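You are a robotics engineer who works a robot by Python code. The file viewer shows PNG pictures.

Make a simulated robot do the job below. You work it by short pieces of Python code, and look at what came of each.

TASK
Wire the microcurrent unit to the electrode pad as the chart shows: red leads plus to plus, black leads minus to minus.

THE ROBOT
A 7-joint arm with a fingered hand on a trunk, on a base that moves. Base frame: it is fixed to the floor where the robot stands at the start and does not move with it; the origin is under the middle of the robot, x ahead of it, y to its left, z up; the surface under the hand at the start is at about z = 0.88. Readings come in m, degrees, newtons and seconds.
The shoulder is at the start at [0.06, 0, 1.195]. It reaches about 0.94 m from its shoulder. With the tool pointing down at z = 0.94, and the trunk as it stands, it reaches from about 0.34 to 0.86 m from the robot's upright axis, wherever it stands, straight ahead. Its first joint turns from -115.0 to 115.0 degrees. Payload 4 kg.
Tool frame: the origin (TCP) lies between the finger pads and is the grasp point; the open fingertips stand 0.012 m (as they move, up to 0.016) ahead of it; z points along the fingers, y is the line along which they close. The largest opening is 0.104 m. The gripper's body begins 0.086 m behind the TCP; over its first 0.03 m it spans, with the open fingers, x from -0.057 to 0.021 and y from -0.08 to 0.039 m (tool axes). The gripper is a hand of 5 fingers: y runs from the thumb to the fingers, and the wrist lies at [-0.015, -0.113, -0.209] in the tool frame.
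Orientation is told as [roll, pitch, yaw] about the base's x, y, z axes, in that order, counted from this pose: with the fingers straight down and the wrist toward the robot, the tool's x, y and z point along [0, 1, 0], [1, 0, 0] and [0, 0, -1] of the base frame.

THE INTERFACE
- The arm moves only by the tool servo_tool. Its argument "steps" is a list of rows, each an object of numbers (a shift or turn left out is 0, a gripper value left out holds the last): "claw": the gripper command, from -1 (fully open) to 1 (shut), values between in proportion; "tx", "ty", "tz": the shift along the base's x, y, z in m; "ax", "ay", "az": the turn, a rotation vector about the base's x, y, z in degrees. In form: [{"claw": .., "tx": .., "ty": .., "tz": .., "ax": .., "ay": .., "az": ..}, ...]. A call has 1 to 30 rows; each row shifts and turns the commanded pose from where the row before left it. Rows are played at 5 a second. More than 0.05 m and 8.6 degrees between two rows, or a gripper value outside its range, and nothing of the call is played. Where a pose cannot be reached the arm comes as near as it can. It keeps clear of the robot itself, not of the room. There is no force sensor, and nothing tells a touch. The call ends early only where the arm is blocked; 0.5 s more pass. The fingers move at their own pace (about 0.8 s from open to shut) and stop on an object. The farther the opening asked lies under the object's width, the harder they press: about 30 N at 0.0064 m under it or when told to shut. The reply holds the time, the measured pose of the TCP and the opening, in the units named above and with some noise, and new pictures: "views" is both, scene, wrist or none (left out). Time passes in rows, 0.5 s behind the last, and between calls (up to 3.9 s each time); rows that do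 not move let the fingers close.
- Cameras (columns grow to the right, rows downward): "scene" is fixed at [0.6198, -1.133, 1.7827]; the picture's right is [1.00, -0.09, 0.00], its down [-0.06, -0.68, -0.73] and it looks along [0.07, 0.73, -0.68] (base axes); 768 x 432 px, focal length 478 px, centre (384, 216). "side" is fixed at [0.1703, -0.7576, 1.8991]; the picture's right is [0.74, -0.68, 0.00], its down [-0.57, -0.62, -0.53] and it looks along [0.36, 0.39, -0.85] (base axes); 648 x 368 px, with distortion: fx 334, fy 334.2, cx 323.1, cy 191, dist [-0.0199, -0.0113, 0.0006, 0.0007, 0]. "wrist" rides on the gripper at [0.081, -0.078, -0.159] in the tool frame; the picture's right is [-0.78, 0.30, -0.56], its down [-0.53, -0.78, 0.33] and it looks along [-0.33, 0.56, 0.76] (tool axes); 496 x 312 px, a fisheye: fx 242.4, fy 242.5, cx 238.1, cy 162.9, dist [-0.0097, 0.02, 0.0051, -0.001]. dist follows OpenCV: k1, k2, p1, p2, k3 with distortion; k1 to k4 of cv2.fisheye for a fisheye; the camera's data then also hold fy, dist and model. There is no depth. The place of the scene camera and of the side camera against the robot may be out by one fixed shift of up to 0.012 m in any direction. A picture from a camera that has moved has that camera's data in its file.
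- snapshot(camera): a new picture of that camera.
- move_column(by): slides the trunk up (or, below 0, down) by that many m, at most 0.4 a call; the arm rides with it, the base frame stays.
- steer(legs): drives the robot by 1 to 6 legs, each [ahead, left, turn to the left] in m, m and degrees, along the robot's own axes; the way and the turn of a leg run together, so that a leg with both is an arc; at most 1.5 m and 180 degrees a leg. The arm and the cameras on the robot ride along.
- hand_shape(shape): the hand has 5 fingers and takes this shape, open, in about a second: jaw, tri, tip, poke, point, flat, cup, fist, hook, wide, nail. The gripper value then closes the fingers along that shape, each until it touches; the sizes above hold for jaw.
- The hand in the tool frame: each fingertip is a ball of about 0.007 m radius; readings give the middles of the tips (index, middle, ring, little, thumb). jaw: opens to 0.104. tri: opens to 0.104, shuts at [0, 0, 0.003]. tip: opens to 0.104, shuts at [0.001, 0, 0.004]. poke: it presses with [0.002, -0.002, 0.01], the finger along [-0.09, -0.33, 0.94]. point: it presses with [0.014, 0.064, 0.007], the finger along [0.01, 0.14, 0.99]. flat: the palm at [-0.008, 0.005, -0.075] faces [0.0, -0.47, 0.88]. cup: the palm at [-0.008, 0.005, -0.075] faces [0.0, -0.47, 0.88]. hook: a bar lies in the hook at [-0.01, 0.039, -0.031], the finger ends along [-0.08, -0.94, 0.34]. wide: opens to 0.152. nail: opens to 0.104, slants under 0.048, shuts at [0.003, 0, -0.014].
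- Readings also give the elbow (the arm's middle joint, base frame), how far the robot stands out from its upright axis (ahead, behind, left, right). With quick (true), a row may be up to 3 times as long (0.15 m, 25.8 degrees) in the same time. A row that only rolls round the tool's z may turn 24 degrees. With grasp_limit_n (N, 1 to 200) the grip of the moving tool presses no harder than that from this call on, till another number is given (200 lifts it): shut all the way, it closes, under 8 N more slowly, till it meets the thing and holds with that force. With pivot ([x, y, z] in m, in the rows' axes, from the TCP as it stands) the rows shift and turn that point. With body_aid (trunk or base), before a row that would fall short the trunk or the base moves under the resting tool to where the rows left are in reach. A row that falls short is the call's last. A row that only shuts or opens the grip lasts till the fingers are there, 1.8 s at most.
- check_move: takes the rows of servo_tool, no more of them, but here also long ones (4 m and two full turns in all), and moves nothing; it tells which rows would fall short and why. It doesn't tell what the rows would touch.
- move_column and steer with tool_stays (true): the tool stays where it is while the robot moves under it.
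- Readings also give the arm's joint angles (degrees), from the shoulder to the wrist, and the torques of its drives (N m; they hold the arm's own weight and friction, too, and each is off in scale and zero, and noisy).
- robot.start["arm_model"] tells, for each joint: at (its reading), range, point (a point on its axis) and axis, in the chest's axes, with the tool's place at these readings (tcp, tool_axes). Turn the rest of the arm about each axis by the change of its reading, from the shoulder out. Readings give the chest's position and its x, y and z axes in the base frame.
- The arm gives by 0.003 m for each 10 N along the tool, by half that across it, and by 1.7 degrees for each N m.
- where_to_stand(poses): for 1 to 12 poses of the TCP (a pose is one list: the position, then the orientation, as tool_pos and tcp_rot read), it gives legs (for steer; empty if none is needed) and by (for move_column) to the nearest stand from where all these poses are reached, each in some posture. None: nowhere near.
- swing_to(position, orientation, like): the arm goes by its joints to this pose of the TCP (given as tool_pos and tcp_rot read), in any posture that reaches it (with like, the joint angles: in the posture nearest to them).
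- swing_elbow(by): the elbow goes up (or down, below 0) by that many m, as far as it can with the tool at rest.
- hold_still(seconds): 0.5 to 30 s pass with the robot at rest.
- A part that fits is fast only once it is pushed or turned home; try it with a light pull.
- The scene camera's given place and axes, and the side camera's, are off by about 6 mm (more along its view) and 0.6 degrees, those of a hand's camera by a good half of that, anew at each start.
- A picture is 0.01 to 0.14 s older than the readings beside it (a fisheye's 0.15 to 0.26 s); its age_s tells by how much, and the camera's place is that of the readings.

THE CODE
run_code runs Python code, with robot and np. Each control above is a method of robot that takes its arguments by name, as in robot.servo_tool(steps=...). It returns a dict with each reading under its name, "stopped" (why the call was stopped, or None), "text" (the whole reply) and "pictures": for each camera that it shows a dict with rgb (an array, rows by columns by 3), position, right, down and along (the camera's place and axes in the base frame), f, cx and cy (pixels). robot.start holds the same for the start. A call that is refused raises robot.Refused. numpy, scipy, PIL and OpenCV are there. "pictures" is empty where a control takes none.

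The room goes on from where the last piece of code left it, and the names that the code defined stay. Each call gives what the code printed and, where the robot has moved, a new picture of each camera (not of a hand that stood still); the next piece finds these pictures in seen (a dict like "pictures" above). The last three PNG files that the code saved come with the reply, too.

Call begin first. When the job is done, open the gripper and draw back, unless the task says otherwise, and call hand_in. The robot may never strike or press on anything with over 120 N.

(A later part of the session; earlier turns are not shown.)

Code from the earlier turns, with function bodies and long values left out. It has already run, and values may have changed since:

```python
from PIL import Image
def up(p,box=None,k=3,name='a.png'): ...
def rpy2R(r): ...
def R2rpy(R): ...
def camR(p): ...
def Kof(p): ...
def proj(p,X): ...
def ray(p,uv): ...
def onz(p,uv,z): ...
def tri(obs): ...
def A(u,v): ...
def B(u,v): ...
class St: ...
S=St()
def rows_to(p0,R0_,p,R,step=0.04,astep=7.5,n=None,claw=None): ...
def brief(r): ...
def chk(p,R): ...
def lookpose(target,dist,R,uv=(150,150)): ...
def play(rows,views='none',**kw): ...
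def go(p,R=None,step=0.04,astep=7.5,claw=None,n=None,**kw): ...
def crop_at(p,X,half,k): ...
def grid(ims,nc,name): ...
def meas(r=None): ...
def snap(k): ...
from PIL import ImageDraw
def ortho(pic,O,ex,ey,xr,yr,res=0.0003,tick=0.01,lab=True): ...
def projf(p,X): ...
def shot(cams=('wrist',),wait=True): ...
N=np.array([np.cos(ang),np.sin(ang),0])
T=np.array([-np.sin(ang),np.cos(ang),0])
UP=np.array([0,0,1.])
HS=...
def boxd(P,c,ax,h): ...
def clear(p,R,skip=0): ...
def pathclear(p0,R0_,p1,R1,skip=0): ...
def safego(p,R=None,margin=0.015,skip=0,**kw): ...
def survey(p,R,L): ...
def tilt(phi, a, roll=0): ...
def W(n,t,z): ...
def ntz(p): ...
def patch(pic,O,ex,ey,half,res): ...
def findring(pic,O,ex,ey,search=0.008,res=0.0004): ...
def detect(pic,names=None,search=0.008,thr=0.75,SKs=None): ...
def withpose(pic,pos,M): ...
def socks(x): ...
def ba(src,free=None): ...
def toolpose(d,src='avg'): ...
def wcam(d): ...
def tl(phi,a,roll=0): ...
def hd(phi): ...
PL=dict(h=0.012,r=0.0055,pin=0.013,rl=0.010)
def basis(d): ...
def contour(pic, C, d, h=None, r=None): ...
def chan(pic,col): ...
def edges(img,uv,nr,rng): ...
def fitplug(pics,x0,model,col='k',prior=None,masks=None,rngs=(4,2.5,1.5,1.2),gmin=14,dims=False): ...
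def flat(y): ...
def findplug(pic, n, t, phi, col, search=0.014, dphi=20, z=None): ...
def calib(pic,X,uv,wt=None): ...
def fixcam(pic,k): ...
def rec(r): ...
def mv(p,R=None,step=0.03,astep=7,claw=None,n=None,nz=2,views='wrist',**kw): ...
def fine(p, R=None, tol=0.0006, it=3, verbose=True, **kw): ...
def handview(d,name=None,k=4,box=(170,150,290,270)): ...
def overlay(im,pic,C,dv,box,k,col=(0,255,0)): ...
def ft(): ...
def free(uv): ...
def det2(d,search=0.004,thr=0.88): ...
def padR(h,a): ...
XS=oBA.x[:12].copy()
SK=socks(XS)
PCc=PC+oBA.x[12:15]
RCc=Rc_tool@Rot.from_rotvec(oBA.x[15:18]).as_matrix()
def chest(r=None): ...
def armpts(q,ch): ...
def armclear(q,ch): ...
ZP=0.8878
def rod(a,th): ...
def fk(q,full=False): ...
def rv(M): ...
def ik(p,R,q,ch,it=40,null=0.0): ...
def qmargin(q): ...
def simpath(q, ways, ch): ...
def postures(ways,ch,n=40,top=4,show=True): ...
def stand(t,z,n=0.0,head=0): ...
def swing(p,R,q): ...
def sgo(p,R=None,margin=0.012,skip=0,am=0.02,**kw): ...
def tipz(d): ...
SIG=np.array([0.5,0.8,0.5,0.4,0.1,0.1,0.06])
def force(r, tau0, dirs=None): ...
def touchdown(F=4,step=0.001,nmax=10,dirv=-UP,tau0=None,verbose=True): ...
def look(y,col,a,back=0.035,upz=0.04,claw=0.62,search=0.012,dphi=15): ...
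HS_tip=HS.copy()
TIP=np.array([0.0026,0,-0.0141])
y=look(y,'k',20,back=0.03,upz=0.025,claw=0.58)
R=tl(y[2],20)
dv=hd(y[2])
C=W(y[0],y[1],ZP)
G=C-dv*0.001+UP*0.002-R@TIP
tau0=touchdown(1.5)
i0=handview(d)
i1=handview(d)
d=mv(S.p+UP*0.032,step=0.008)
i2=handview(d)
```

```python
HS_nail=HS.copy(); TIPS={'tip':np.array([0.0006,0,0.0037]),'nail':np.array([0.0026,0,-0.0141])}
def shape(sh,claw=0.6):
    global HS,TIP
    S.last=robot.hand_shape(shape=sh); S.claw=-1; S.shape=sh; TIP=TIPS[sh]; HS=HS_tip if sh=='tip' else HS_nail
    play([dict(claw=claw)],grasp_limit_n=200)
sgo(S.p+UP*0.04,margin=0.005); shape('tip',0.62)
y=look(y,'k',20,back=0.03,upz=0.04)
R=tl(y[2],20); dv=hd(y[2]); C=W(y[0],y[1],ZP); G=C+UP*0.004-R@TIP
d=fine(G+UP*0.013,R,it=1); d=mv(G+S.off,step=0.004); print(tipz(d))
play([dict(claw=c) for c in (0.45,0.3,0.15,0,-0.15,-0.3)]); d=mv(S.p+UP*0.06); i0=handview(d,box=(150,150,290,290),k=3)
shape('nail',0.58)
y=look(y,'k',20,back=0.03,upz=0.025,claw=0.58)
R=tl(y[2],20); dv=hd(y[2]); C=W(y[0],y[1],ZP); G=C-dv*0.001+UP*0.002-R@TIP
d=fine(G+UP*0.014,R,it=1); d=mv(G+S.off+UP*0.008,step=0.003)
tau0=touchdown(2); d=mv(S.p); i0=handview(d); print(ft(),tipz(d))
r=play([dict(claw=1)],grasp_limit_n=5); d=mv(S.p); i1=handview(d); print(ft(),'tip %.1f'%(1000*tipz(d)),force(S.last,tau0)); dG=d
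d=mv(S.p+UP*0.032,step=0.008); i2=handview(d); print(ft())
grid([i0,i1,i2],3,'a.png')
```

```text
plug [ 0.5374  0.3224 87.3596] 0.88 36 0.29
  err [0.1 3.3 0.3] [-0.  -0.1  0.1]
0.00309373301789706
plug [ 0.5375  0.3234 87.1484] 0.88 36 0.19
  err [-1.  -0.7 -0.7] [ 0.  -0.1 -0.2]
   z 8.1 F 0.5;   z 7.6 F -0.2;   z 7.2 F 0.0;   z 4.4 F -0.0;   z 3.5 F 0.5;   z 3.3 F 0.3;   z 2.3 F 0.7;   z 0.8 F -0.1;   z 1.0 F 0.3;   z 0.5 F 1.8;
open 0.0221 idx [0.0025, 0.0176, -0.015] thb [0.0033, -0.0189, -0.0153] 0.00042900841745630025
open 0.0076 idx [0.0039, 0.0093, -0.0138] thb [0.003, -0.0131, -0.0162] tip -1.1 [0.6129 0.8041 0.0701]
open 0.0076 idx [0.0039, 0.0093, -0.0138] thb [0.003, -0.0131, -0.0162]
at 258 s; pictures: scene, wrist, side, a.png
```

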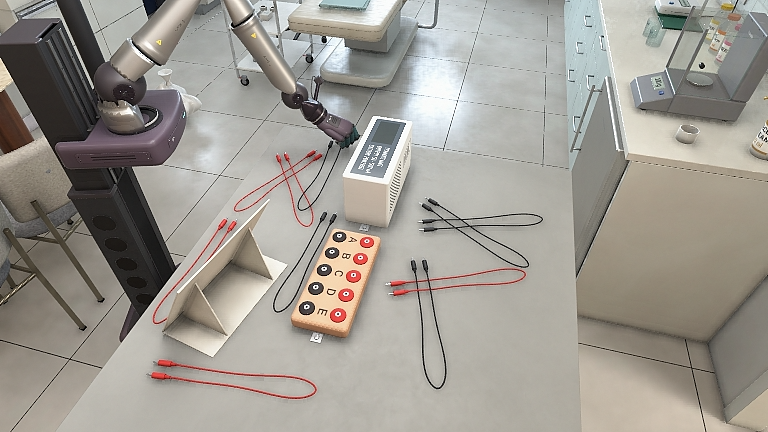

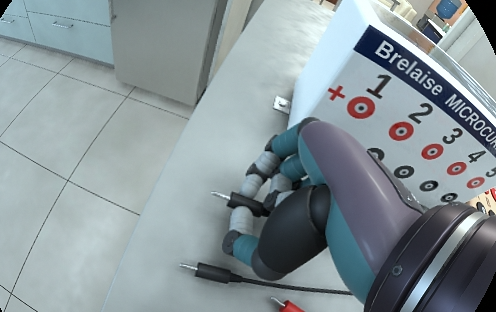

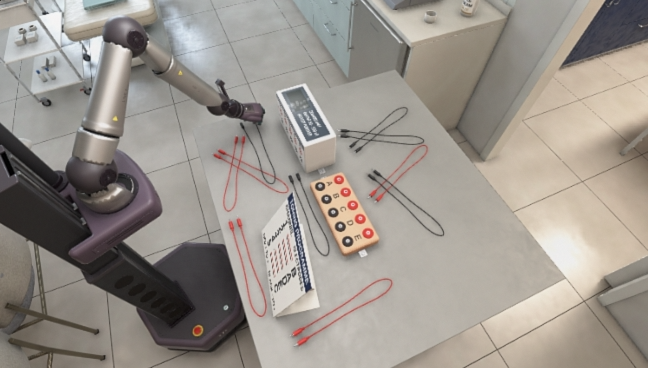

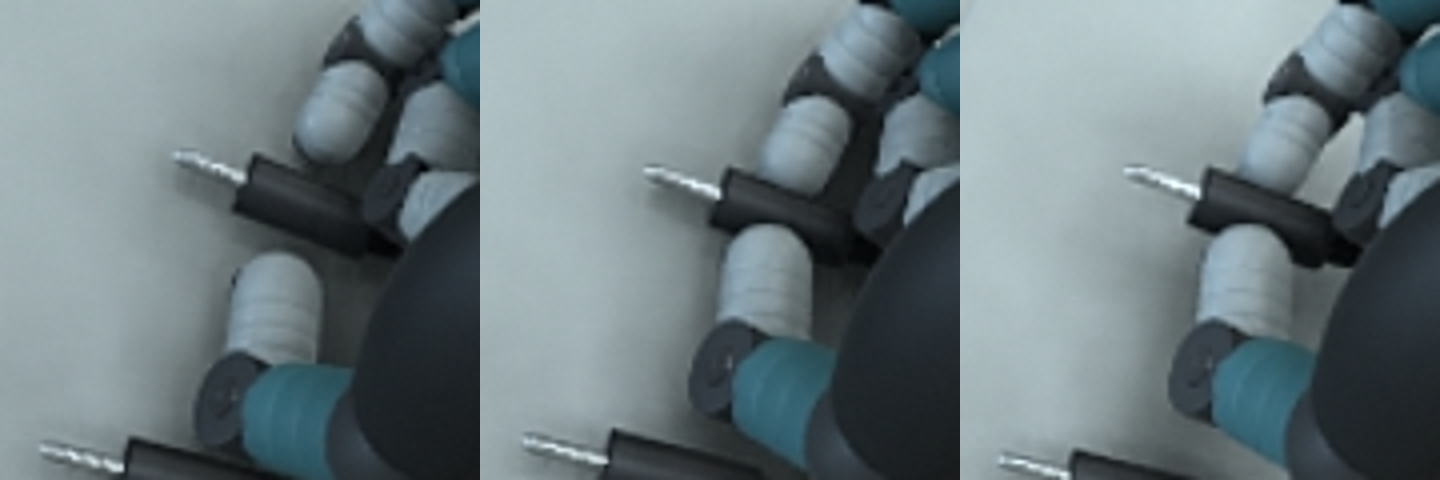

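```python
ims=[]
BOX=(195,165,285,240)
for F in (10,15,20):
    r=play([dict(claw=1.0)]*3,grasp_limit_n=F); d=mv(S.p); print(F,ft()); ims.append(handview(d,box=BOX,k=5))
grid(ims,3,'a.png')
```

```text
10 open 0.0069 idx [0.0039, 0.0093, -0.0138] thb [0.0032, -0.0129, -0.0153]
15 open 0.0060 idx [0.0039, 0.0093, -0.0138] thb [0.0029, -0.0133, -0.0153]
20 open 0.0053 idx [0.0051, 0.0079, -0.0139] thb [0.0034, -0.0126, -0.0147]
at 262 s; pictures: scene, wrist, side, a.png
```

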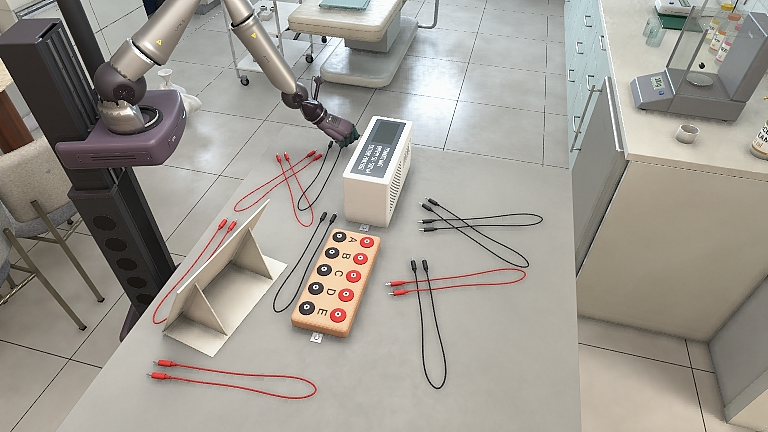

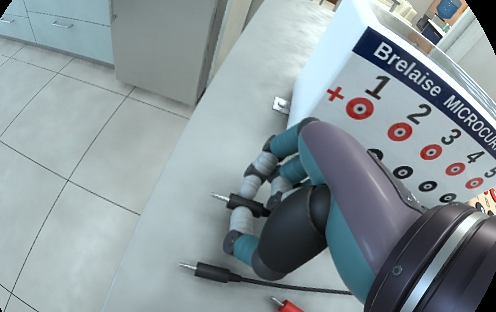

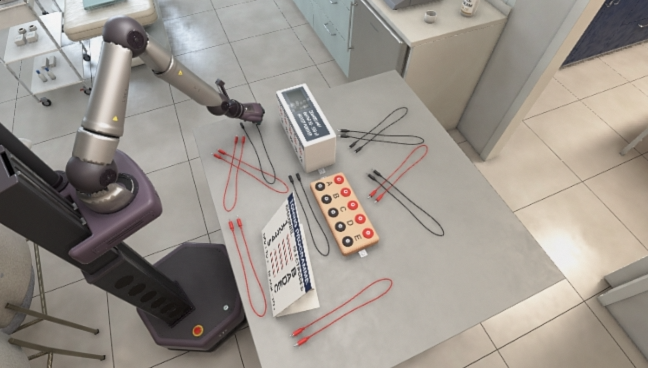

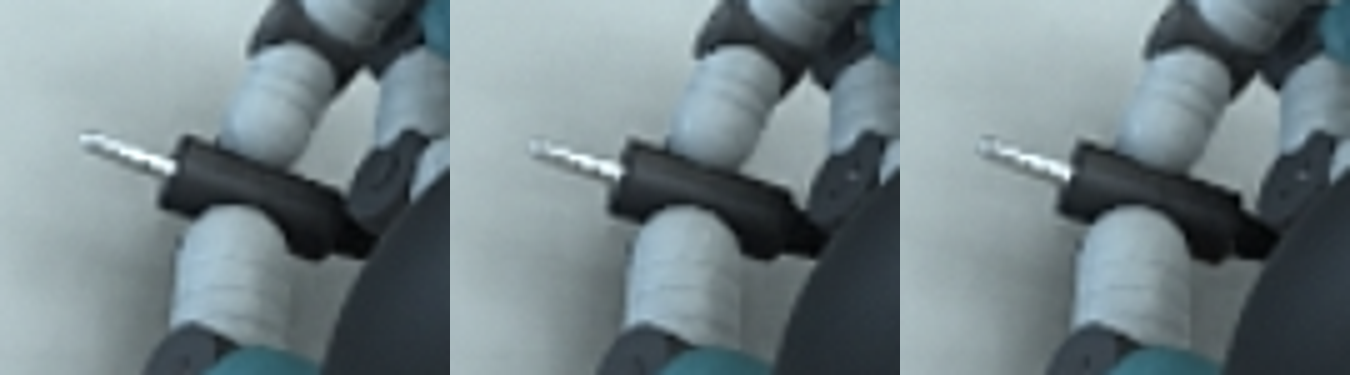

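```python
sgo(W(0.53,0.30,0.95),margin=0.005)
R=tl(0,20); sgo(SK['2-']-N*0.06-R@TIP+UP*0.0,R,margin=0.005); d=mv(S.p); brief(S.last)
def multi(d=None):
    d=d or S.d; d['scene']=fixcam(snap('scene'),'scene'); d['side']=fixcam(snap('side'),'side'); return d
d=multi(); p,Rm=toolpose(d); Cg=p+Rm@TIP
def crop2(pic,X,half,k,C=None,dv=None):
    u,v=projf(pic,X)[0]; u=int(round(u)); v=int(round(v)); box=(u-half,v-half,u+half,v+half)
    im=Image.fromarray(pic['rgb']).crop(box).resize((2*half*k,2*half*k),Image.BICUBIC)
    if C is not None: overlay(im,pic,C,dv,box,k)
    return im
grid([crop2(wcam(d),Cg,40,6,Cg,N),crop2(d['scene'],Cg,20,12,Cg,N),crop2(d['side'],Cg,15,16,Cg,N)],3,'a.png')
```

```text
t 266.9 pos [ 0.6115 -0.0006  0.9091] rot [20.1, 0.0, -109.3] open 0.0044 q [-52.2, 84.6, -67.6, 81.2, 36.3, 53.7, 112.3] stop None
at 267 s; pictures: scene, wrist, side, a.png
```

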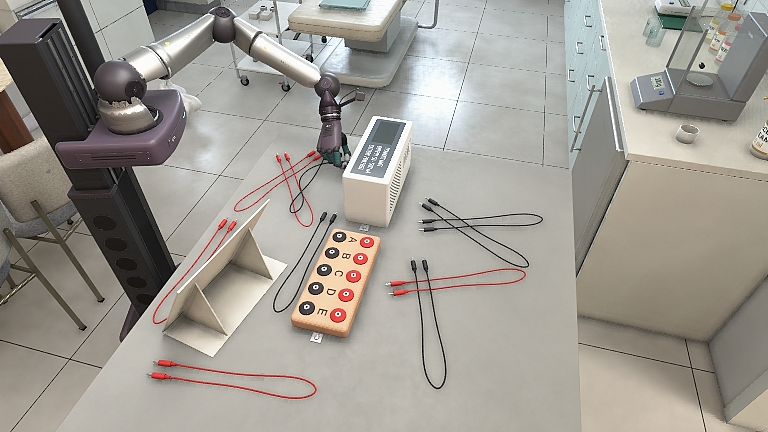

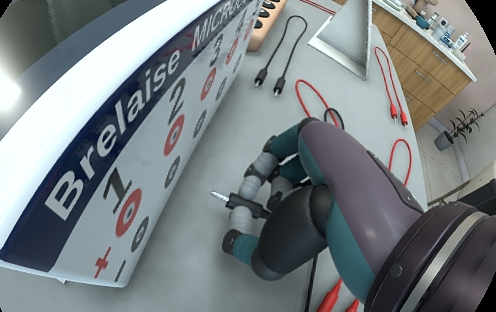

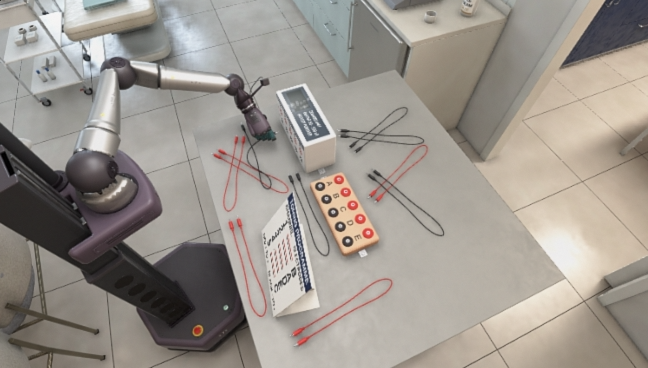

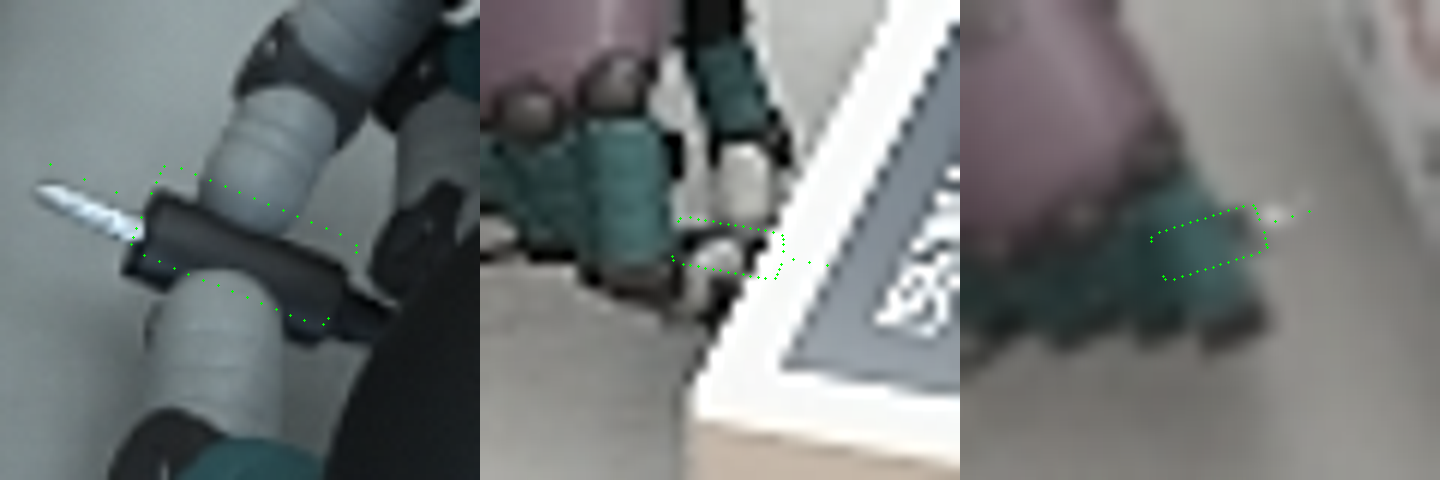

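```python
def toolcam(pic): return withpose(pic,PCc,RCc)
def dirt(a,yw): 
    a=np.radians(a); yw=np.radians(yw); return np.array([np.cos(a)*np.cos(yw),np.sin(yw),np.sin(a)*np.cos(yw)])
def inhand(d,col,a0,sa=5,x0=None,se=0.0012,rngs=(4,2.5,1.5,1.2),show=True):
    c=toolcam(d['wrist']); f=np.array(d['r']['fingertips']); ti,tt=f[0],f[4]; mid=(ti+tt)/2+np.array([0,0.0003,0])
    e0=dirt(a0+90,0); d0=dirt(a0,0)
    cs=[(proj(c,tt+np.array([0,-k,-0.0003*k/0.004]))[0]) for k in (0,0.004,0.008,0.012)]; rad=0.0088*c['f']/np.linalg.norm(tt-PCc)
    mask=lambda uv: np.min([np.linalg.norm(uv-q,axis=1) for q in cs],0)>rad
    model=lambda x:(mid+d0*x[0]+np.array([0,x[1],0])+e0*x[2],dirt(x[3],x[4]))
    prior=lambda x:np.array([x[0]/0.006,x[1]/0.001,x[2]/se,(x[3]-a0)/sa,x[4]/8])
    best=None
    for xx in ([x0] if x0 is not None else [[s0,0,0,a0,0] for s0 in (0,0.004,-0.004)]):
        x,n,e,data=fitplug([c],xx,model,col,prior=prior,masks=[mask],rngs=rngs,gmin=9)
        sc=e+0.02*(30-n)
        if best is None or sc<best[0]: best=(sc,x,n,e)
    _,x,n,e=best; C,dv=model(x)
    if show: print('inhand s %.1f y %.1f e %.1f a %.1f yaw %.1f n %d rms %.2f'%(x[0]*1e3,x[1]*1e3,x[2]*1e3,x[3],x[4],n,e),'C',(C*1e3).round(1))
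    return dict(C=C,d=dv,x=x,n=n,e=e,cam=c)
for a0 in (5,12,20,28,35):
    H=inhand(d,'k',a0,sa=0.5)
H=inhand(d,'k',20,sa=10)
ims=[crop2(H['cam'],H['C'],30,8,H['C'],H['d'])]
H0=inhand(dG,'k',20,sa=10); ims.append(crop2(H0['cam'],H0['C'],30,8,H0['C'],H0['d']))
p,Rm=toolpose(dG); print(ntz(p+Rm@H0['C']),ntz(Rm@H0['d']))
grid(ims,2,'a.png')
```

```text
inhand s -1.7 y -0.8 e 1.1 a 5.2 yaw -7.8 n 26 rms 0.46 C [  1.8  -3.  -13.1]
inhand s -1.6 y -0.3 e 2.4 a 12.1 yaw -4.4 n 27 rms 0.36 C [  1.5  -2.5 -12.1]
inhand s -0.8 y -0.8 e 1.5 a 20.0 yaw -0.4 n 27 rms 0.28 C [  2.2  -2.9 -12.9]
inhand s -0.8 y -1.2 e 0.9 a 27.8 yaw 3.3 n 27 rms 0.33 C [  2.4  -3.3 -13.6]
inhand s -0.0 y 0.9 e 5.3 a 34.5 yaw 5.7 n 26 rms 0.37 C [ 0.5 -1.2 -9.7]
inhand s -0.8 y -0.9 e 1.4 a 20.9 yaw 0.0 n 27 rms 0.28 C [  2.3  -3.  -13. ]
inhand s -0.7 y 0.3 e 2.6 a 22.0 yaw -3.6 n 22 rms 0.34 C [  1.9  -1.3 -12.8]
[0.5349 0.323  0.8852] [-0.0158  0.9993 -0.0352]
at 267 s; pictures: a.png
```

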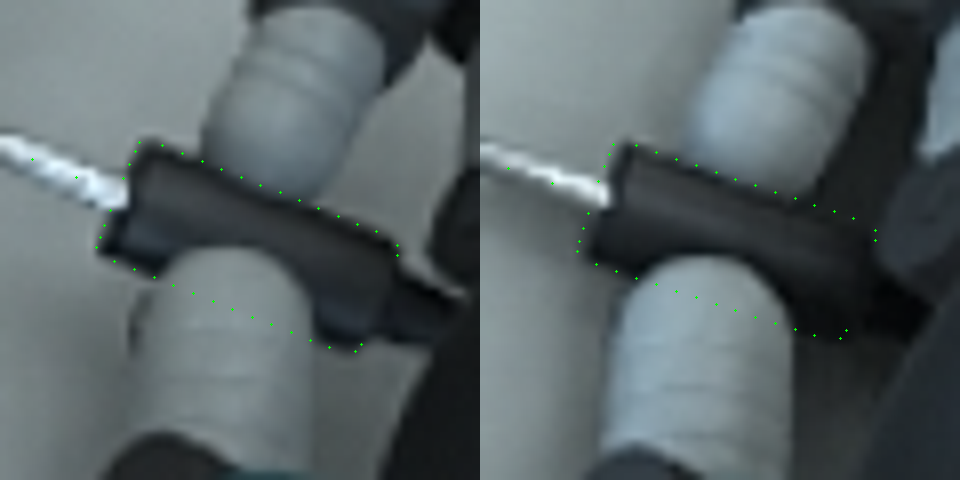

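```python
PL['pin']=0.014
aU=XS[9]; NU=np.cos(aU)*N+np.sin(aU)*T
def axis_of(k): return -UP if k[0].isalpha() else NU
def align(R,dt,ax):
    v=R@dt; w=np.cross(v,ax); sn=np.linalg.norm(w)
    return (rod(w/sn,np.arctan2(sn,v@ax))@R) if sn>1e-9 else R
def pintip(H): return H['C']+H['d']*(PL['h']+PL['pin'])
def target(k,H,R,depth,lat=np.zeros(3)): return SK[k]+axis_of(k)*depth+lat-R@pintip(H)
def tipstate(k,d,H):
    p,R=toolpose(d); return ntz(p+R@pintip(H)-SK[k])*1000
k='2-'; H=inhand(d,'k',20,sa=5); R=align(tl(0,20),H['d'],NU); print(clear(target(k,H,R,0.014),R))
d=fine(target(k,H,R,-0.008),R,step=0.01); H=inhand(d,'k',20,x0=H['x']); print(tipstate(k,d,H))
d=mv(target(k,H,R,-0.005)+S.off); tau0=np.array(S.last['joint torques']); ims=[]
for dep in (-0.002,0.0,0.002,0.004):
    d=mv(target(k,H,R,dep)+S.off); F=ntz(force(S.last,tau0)); H2=inhand(d,'k',20,x0=H['x'],show=False)
    print(dep,tipstate(k,d,H).round(1),tipstate(k,d,H2).round(1),F.round(1),H2['x'][3:].round(1))
    ims.append(crop2(wcam(d),SK[k],30,6))
    if F[0]<-4: break
grid(ims,4,'a.png')
```

```text
inhand s -0.8 y -0.9 e 1.3 a 20.9 yaw 0.0 n 27 rms 0.30 C [  2.4  -3.  -13.1]
{'table': 0.033, 'unit': 0.004, 'pad': 0.203, 'chart': 0.337, 'chartback': 0.37}
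  err [-1.  -1.3 -0.2] [-0.1 -0.2 -0.1]
  err [ 1.4  0.6 -0.1] [-0.1 -0.1 -0.2]
  err [0.2 0.1 1.4] [-0.  -0.1 -0.1]
inhand s -0.8 y -0.9 e 1.3 a 21.4 yaw 0.2 n 27 rms 0.29 C [  2.4  -3.  -13.1]
[-7.6912  0.1644 -0.1165]
-0.002 [-2.3 -0.1 -0.3] [-2.3 -0.  -0.1] [-0.   0.1 -0.2] [21.2  0.2]
0.0 [0.4 0.3 0.3] [0.3 0.3 0.3] [-0.5  0.1  0.3] [21.4  0.3]
0.002 [ 2.7 -0.2  0.3] [ 2.7 -0.1  0.2] [-0.9 -0.2 -0.1] [22.3  0.3]
0.004 [ 5.2  0.3 -0.5] [ 4.4 -0.7 -2.2] [-1.7 -0.9 -0.6] [22.7  1.3]
at 275 s; pictures: scene, wrist, side, a.png
```

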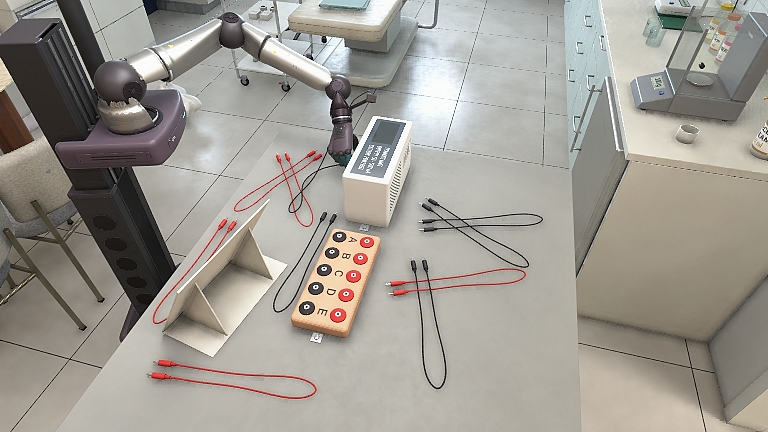

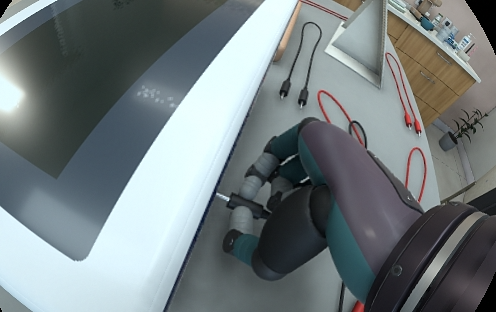

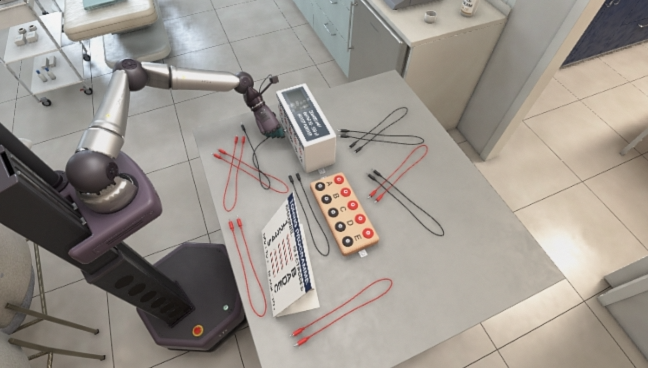

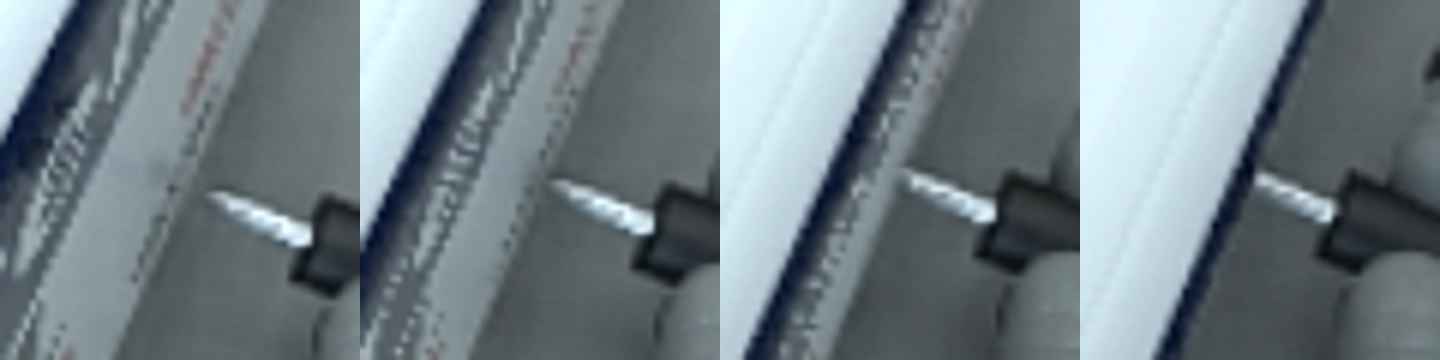

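```python
ims=[]
for dep in (0.006,0.008,0.010,0.012,0.014,0.016):
    d=mv(target(k,H,R,dep)+S.off); F=ntz(force(S.last,tau0)); H2=inhand(d,'k',20,x0=H['x'],show=False)
    print(dep,tipstate(k,d,H).round(1),tipstate(k,d,H2).round(1),F.round(1),H2['x'][3:].round(1),H2['n'],ft())
    ims.append(handview(d,box=BOX,k=4))
    if F[0]<-9: break
grid(ims,3,'a.png')
```

```text
0.006 [7.1 0.5 0. ] [ 5.1 -0.5 -2.8] [-1.8 -0.2 -0.8] [22.8 -0.4] 27 open 0.0045 idx [0.0042, 0.0081, -0.0134] thb [0.0021, -0.0124, -0.015]
0.008 [ 9.4  0.1 -0. ] [ 8.1 -0.2 -0.1] [-1.5 -0.7 -1.5] [20.8 -0.3] 27 open 0.0045 idx [0.0042, 0.0081, -0.0134] thb [0.0021, -0.0124, -0.015]
0.01 [10.4  0.8  0.5] [7.9 3.7 3.5] [-4.8  0.  -0.1] [16.2 -4.3] 16 open 0.0045 idx [0.0042, 0.0081, -0.0134] thb [0.0021, -0.0124, -0.015]
0.012 [11.   0.4  0.4] [8.7 3.3 3.7] [-7.1 -0.5 -1.2] [15.5 -5.2] 15 open 0.0044 idx [0.0042, 0.0081, -0.0134] thb [0.0021, -0.0124, -0.015]
0.014 [11.5  0.4  0.3] [8.8 1.4 1.9] [-9.9 -0.6  1.1] [18.5 -2.2] 11 open 0.0046 idx [0.0034, 0.0079, -0.0137] thb [0.0021, -0.0124, -0.015]
at 280 s; pictures: scene, wrist, side, a.png
```

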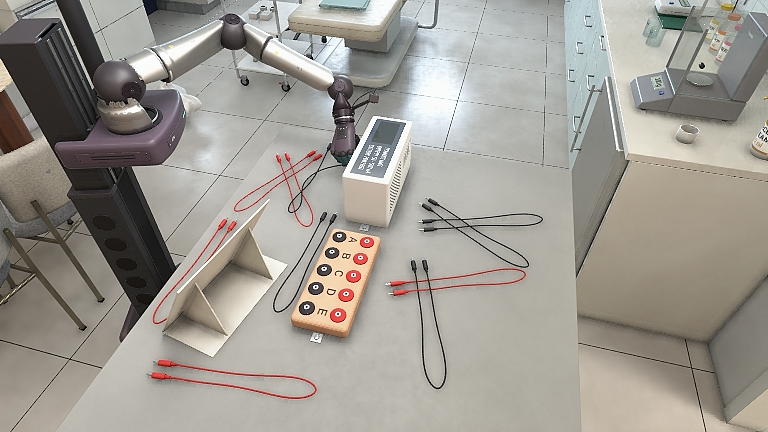

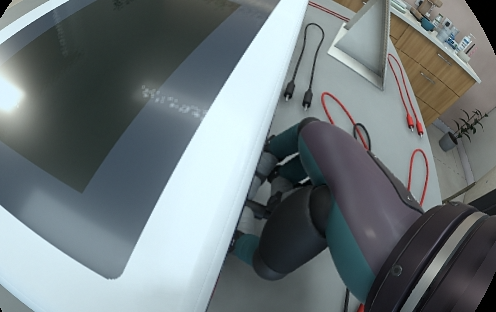

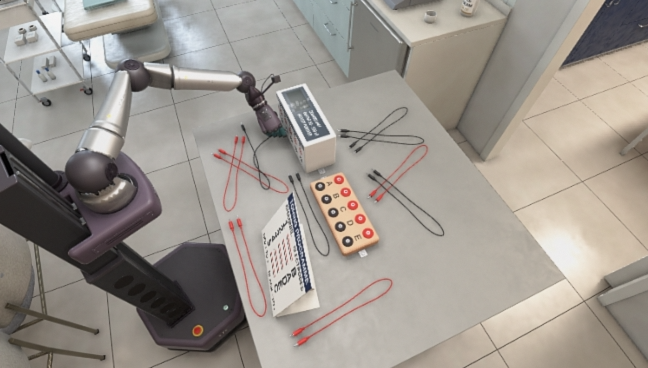

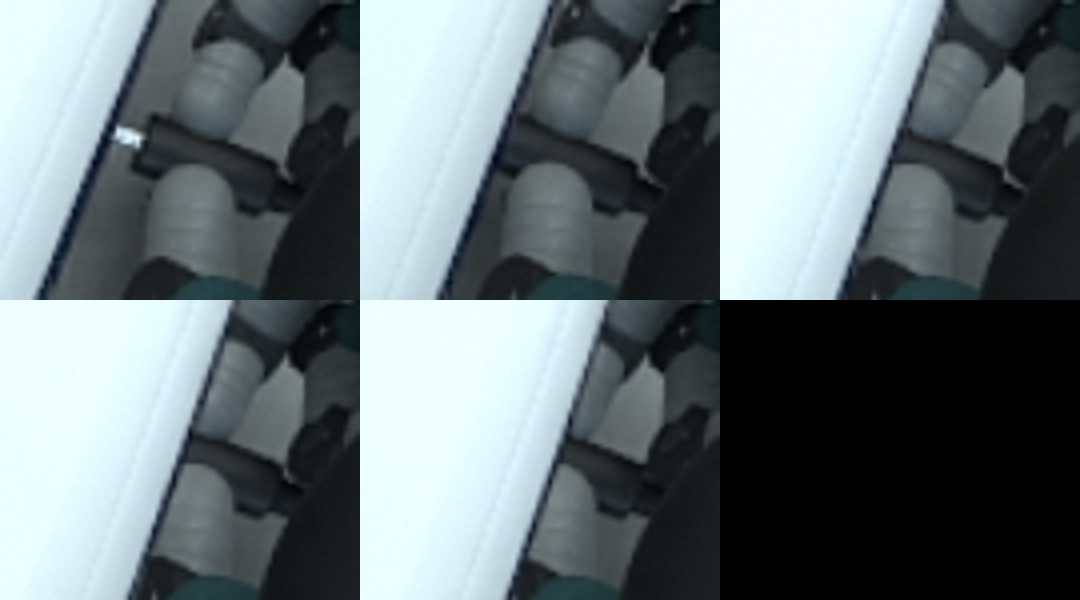

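```python
ims=[]
for dep in (0.0155,0.017,0.0185,0.020):
    d=mv(target(k,H,R,dep)+S.off); F=ntz(force(S.last,tau0))
    print(dep,tipstate(k,d,H).round(1),F.round(1),ft())
    ims.append(handview(d,box=BOX,k=4))
    if F[0]<-16: break
grid(ims,4,'a.png')
```

```text
0.0155 [12.4  0.9  0.6] [-11.6  -0.4   1.2] open 0.0047 idx [0.0034, 0.0079, -0.0137] thb [0.0017, -0.0118, -0.0156]
0.017 [12.9  0.6 -0.8] [-12.8  -0.2   1.5] open 0.0049 idx [0.0034, 0.0079, -0.0137] thb [0.0017, -0.0118, -0.0156]
0.0185 [13.6  0.1  0.2] [-14.6   0.7   1.7] open 0.0050 idx [0.0034, 0.0079, -0.0137] thb [0.0017, -0.0118, -0.0156]
0.02 [16.9  1.3 -1. ] [-9.2  0.   1.1] open 0.0050 idx [0.0034, 0.0079, -0.0137] thb [0.0017, -0.0118, -0.0156]
at 283 s; pictures: scene, wrist, side, a.png
```

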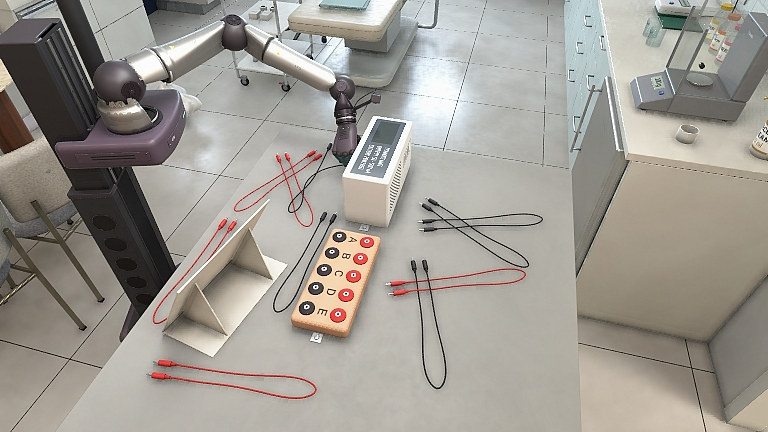

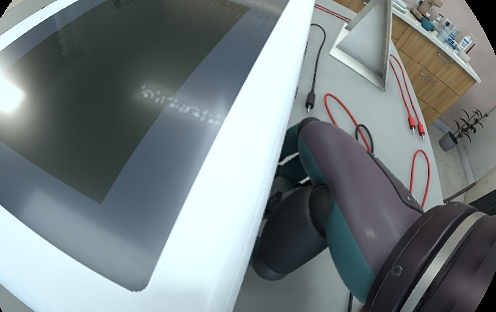

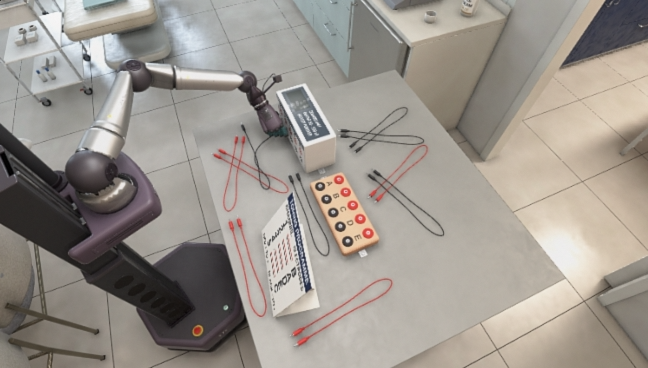

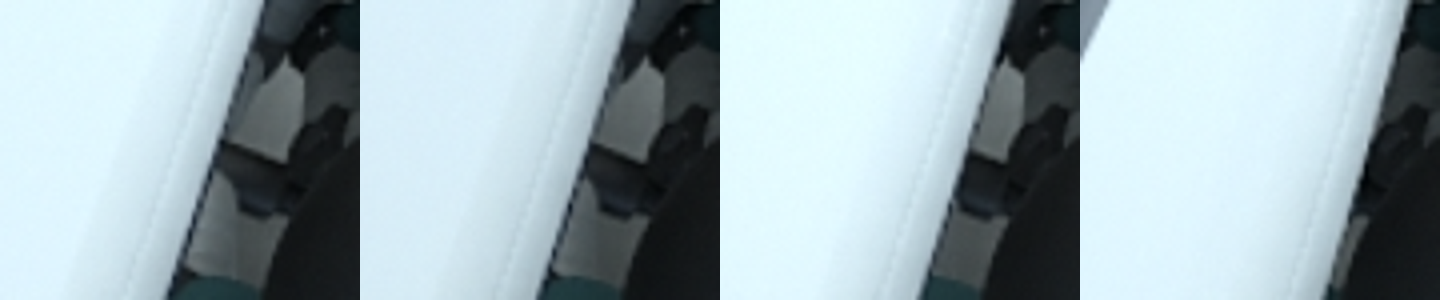

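```python
d=mv(target(k,H,R,0.0212)+S.off); print(tipstate(k,d,H).round(1),ntz(force(S.last,tau0)).round(1))
d=mv(target(k,H,R,0.016)+S.off); print(tipstate(k,d,H).round(1),ntz(force(S.last,tau0)).round(1))
play([dict(claw=0.55)]); print(ft())
d=mv(S.p+UP*0.02-N*0.012,step=0.006); d=mv(S.p+UP*0.02-N*0.03,step=0.01); i0=crop2(wcam(d),SK[k],40,5,SK[k]-NU*PL['h'],NU)
sgo(S.p-N*0.02,tl(10,35),margin=0.005); d=mv(S.p); i1=crop2(wcam(d),SK[k],40,5,SK[k]-NU*PL['h'],NU); i2=crop2(wcam(d),SK[k],40,5)
grid([i0,i1,i2],3,'a.png')
def seat(d,k,col,show=True):
    ax=axis_of(k); c=wcam(d); u,v=basis(ax); best=None
    for s0 in (0,-0.003,-0.006):
        m=lambda x:(SK[k]+ax*(x[0]-PL['h'])+u*x[1]+v*x[2],ax)
        x,n,e,_=fitplug([c],[s0,0,0],m,col,prior=lambda x:np.array([x[0]/0.02,x[1]/0.0007,x[2]/0.0007]),masks=[free],rngs=(2.5,1.5,1.2),gmin=9)
        if best is None or e-0.02*n<best[0]: best=(e-0.02*n,x,n,e)
    if show: print('seat',k,(best[1]*1e3).round(1),best[2],round(best[3],2))
    return best[1][0]
seat(d,k,'k')
```

```text
[17.4  1.1 -0.2] [-12.3  -0.9  -0.3]
[16.4  0.8 -0.1] [-2.4  0.1 -0.9]
open 0.0244 idx [0.0015, 0.0191, -0.0142] thb [0.0023, -0.0206, -0.0155]
seat 2- [-0.7  0.1  0.5] 32 0.2
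at 290 s; pictures: scene, wrist, side, a.png
```

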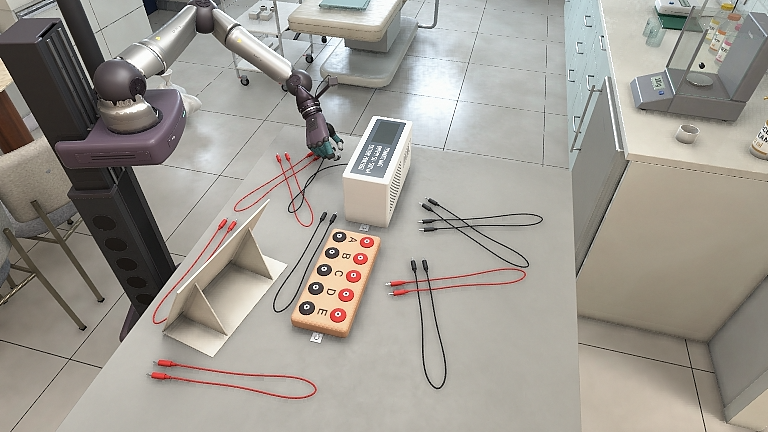

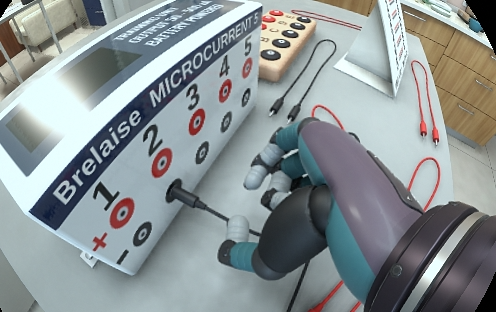

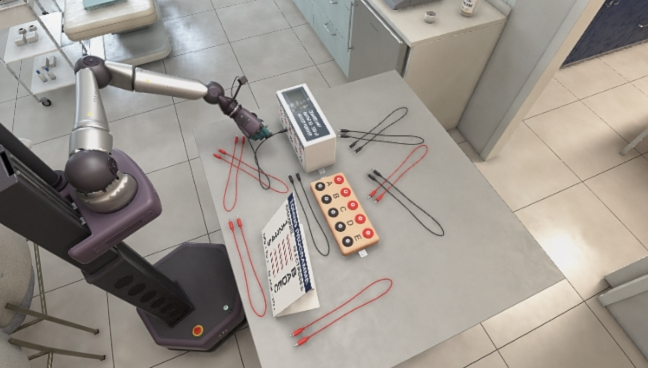

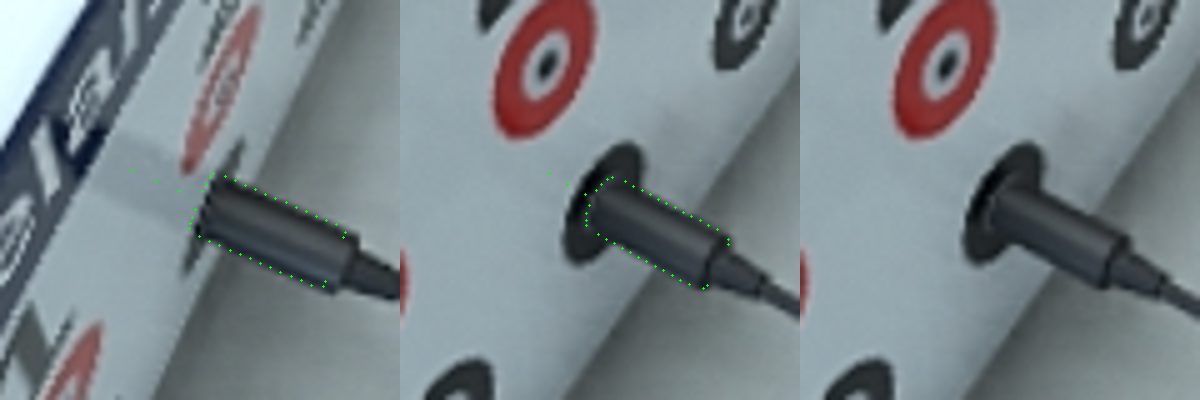

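```python
def top(pic,nr=(0.28,0.78),tr=(-0.4,0.42),res=0.0008,z=None):
    im=ortho(pic,W(0,0,ZP if z is None else z),-T,-N,(-tr[1],-tr[0]),(-nr[1],-nr[0]),res,tick=None); dr=ImageDraw.Draw(im)
    for t in np.arange(np.ceil(tr[0]/0.05)*0.05,tr[1],0.05):
        u=(tr[1]-t)/res; dr.text((u-10,0),'%.2f'%t,fill=(0,0,255))
        for n in np.arange(np.ceil(nr[0]/0.05)*0.05,nr[1],0.05):
            v=(nr[1]-n)/res; dr.rectangle([u-1,v-1,u,v],fill=(0,160,255)); dr.text((0,v-5),'%.2f'%n,fill=(0,0,255))
    return im
sgo(W(0.5,0.2,1.05),tl(20,20),margin=0.005)
R=tl(45,0); p,_=lookpose(W(0.49,0.14,ZP),0.42,R,(140,165)); print(ntz(p)); sgo(p,R); d=mv(S.p); brief(S.last)
top(wcam(d),(0.28,0.68),(-0.15,0.42),0.0007).save('a.png')
```

```text
[0.3731 0.1453 1.1157]
t 294.1 pos [0.3994 0.0121 1.1155] rot [-0.2, 0.3, -64.2] open 0.0238 q [-95.8, 39.9, -94.8, 125.1, 8.3, 43.9, 64.0] stop None
at 294 s; pictures: scene, wrist, side, a.png
```

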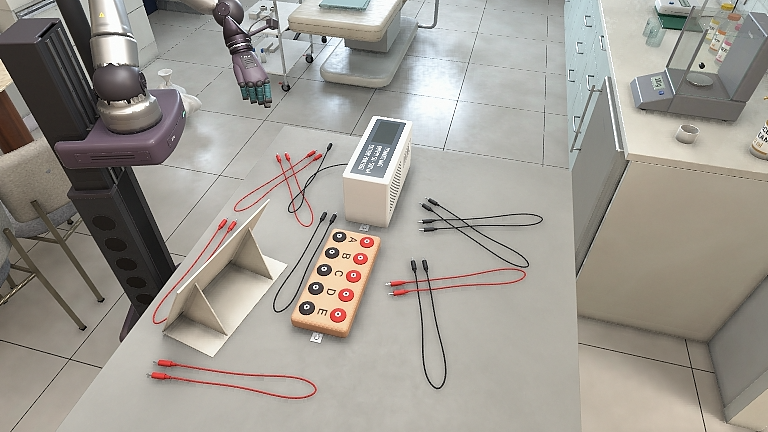

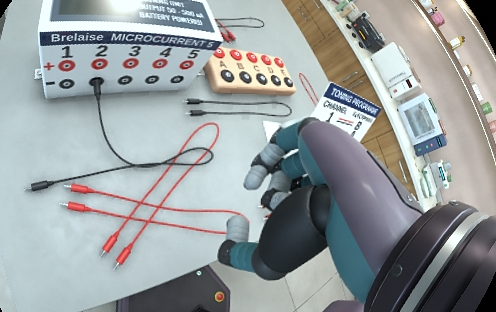

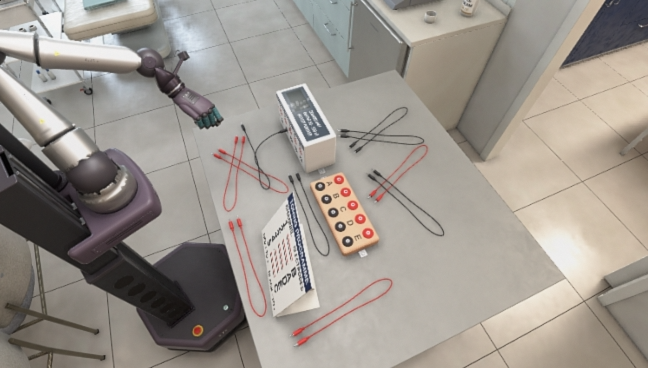

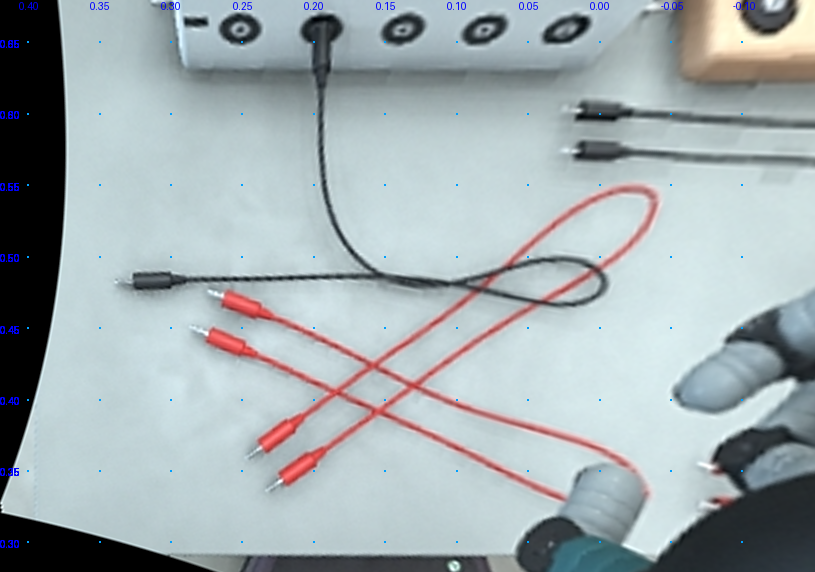

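```python
S.shape='nail'
def pick(y,col,a,s_off=-0.002,claw=0.58,F=5,lift=0.032,look_first=True,mir=False,yoff=0.0,search=0.012,dphi=15):
    mk=(lambda ph: tl(ph,a)) if not mir else (lambda ph: tl(ph+180,-a))
    if look_first:
        R=mk(y[2]); sgo(W(y[0],y[1],ZP)-hd(y[2])*(0.03 if not mir else -0.035)+UP*0.03-R@TIP,R,claw=claw,margin=0.004,grasp_limit_n=200); d=mv(S.p)
        y,sc,nn,e=findplug(wcam(d),*y,col,search=search,dphi=dphi); print('plug',y.round(4),sc,nn,e)
        if sc<0.6: crop2(wcam(d),W(y[0],y[1],ZP),50,6,W(y[0],y[1],ZP),hd(y[2])).save('a.png'); raise RuntimeError('plug unsure')
    R=mk(y[2]); dv=hd(y[2]); C=W(y[0],y[1],ZP); G=C+dv*s_off-R@(TIP+[0,-0.0012+yoff,0])
    d=fine(G+UP*0.016,R,it=1,verbose=False); d=mv(G+S.off+UP*0.007,step=0.004)
    e=G+UP*0.007-toolpose(d)[0]; S.off=S.off+e*0.8; d=mv(G+S.off+UP*0.004,views='none',nz=1); tau0=np.array(S.last['joint torques'])
    for i in range(9):
        d=mv(S.p-UP*0.0009,views='none',nz=1); f=force(S.last,tau0,UP)[0]; z=(toolpose(d,'read')[0]+R@TIP)[2]-ZP+0.0005
        if f>1.1 or z<-0.0008: break
    d=mv(S.p,nz=1); i0=handview(d,box=PB,k=3); print('down: z %.1f (%.1f) F %.1f'%(z*1e3,tipz(d)*1e3,f),'err',(ntz(toolpose(d)[0]-G)*1e3).round(1))
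    play([dict(claw=1)],grasp_limit_n=F); d=mv(S.p); i1=handview(d,box=PB,k=3); print(ft()); S.dG=d
    ims=[i0,i1]
    if lift:
        d=mv(S.p+UP*lift,step=0.008); ims.append(handview(d,box=PB,k=3)); print(ft())
    S.ims=ims; grid(ims,len(ims),'a.png'); S.y=y
    return d
PB=(185,150,295,260)
R=tl(91,20); sgo(W(0.48,0.25,1.0),tl(70,20)); 
d=pick([0.483,0.313,91],'k',20)
H=inhand(d,'k',20,sa=5)
```

```text
plug [ 0.4828  0.3139 91.8929] 0.86 36 0.27
down: z 3.1 (2.7) F 1.3 err [ 0.7 -0.6  2.8]
open 0.0058 idx [0.0046, 0.0085, -0.0133] thb [0.0029, -0.0125, -0.0155]
open 0.0058 idx [0.0046, 0.0085, -0.0133] thb [0.0029, -0.0125, -0.0155]
inhand s 1.9 y -1.7 e 1.7 a 23.1 yaw -0.0 n 27 rms 0.22 C [  5.   -3.4 -12.1]
at 307 s; pictures: scene, wrist, side, a.png
```

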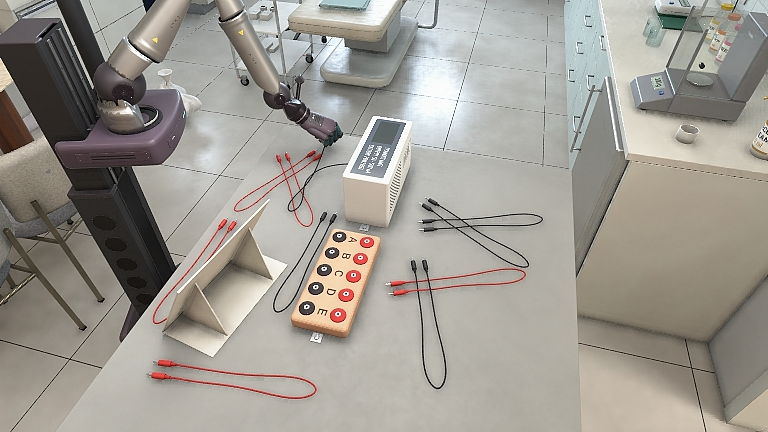

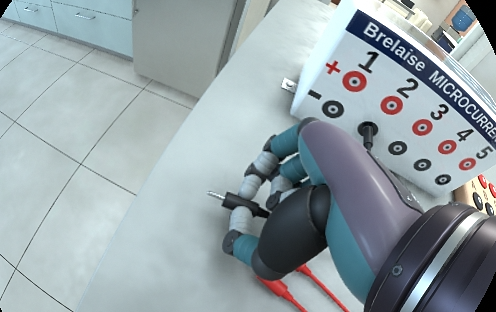

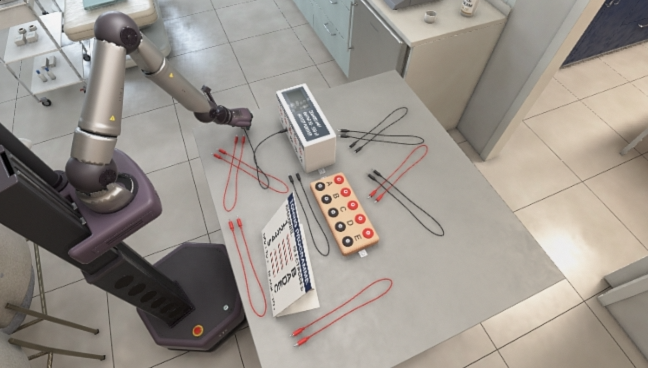

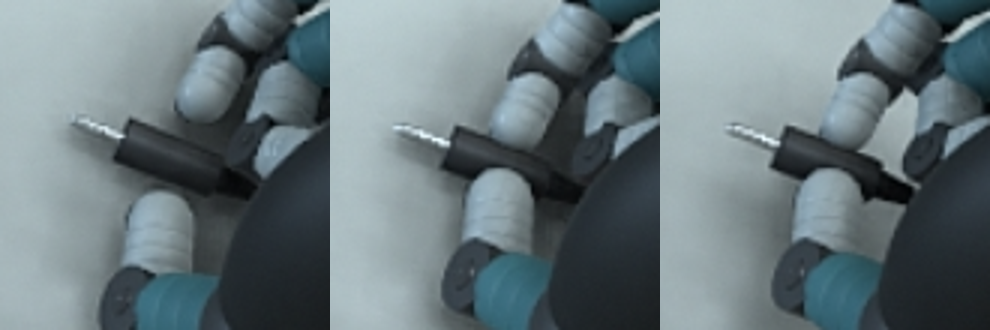

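```python
ZU=1.0418
sgo(W(0.50,0.22,1.00),tl(60,20),margin=0.005)
sgo(W(0.55,0.10,1.09),tl(0,23)); brief(S.last)
d=mv(S.p); H=inhand(d,'k',22,sa=5)
R=align(tl(0,23),H['d'],N); Cw=W(0.654,0.06,ZU+0.006)
d=fine(Cw+UP*0.012-R@H['C'],R,it=1); d=mv(Cw+UP*0.005-R@H['C']+S.off,step=0.003); tau0=np.array(S.last['joint torques']); ims=[handview(d,box=PB,k=3)]
for i in range(9):
    d=mv(S.p-UP*0.001,nz=1); f=force(S.last,tau0,UP)[0]; p,Rm=toolpose(d); print('%.1f F %.1f;'%(1e3*((p+Rm@H['C'])[2]-ZU-0.006),f),end=' ')
    if f>1.8: break
print(); H=inhand(d,'k',22,sa=5); ims.append(handview(d,box=PB,k=3)); grid(ims,2,'a.png')
```

```text
t 311.0 pos [ 0.5539 -0.0851  1.0902] rot [23.0, -0.4, -109.4] open 0.0057 q [-57.5, 65.6, -83.1, 100.0, 30.4, 51.7, 94.2] stop None
inhand s 2.5 y -1.9 e 0.9 a 22.3 yaw 0.6 n 27 rms 0.45 C [  5.4  -4.1 -13.1]
  err [ 0.6 -2.   3. ] [0.2 0.1 0.3]
6.2 F -0.4; 5.1 F -0.4; 4.2 F -0.4; 3.0 F 0.8; 2.3 F 0.4; 1.9 F 0.7; 1.1 F 2.7; 
inhand s 2.2 y -0.6 e 2.9 a 23.0 yaw -1.1 n 27 rms 0.49 C [  5.   -3.1 -11.2]
at 319 s; pictures: scene, wrist, side, a.png
```

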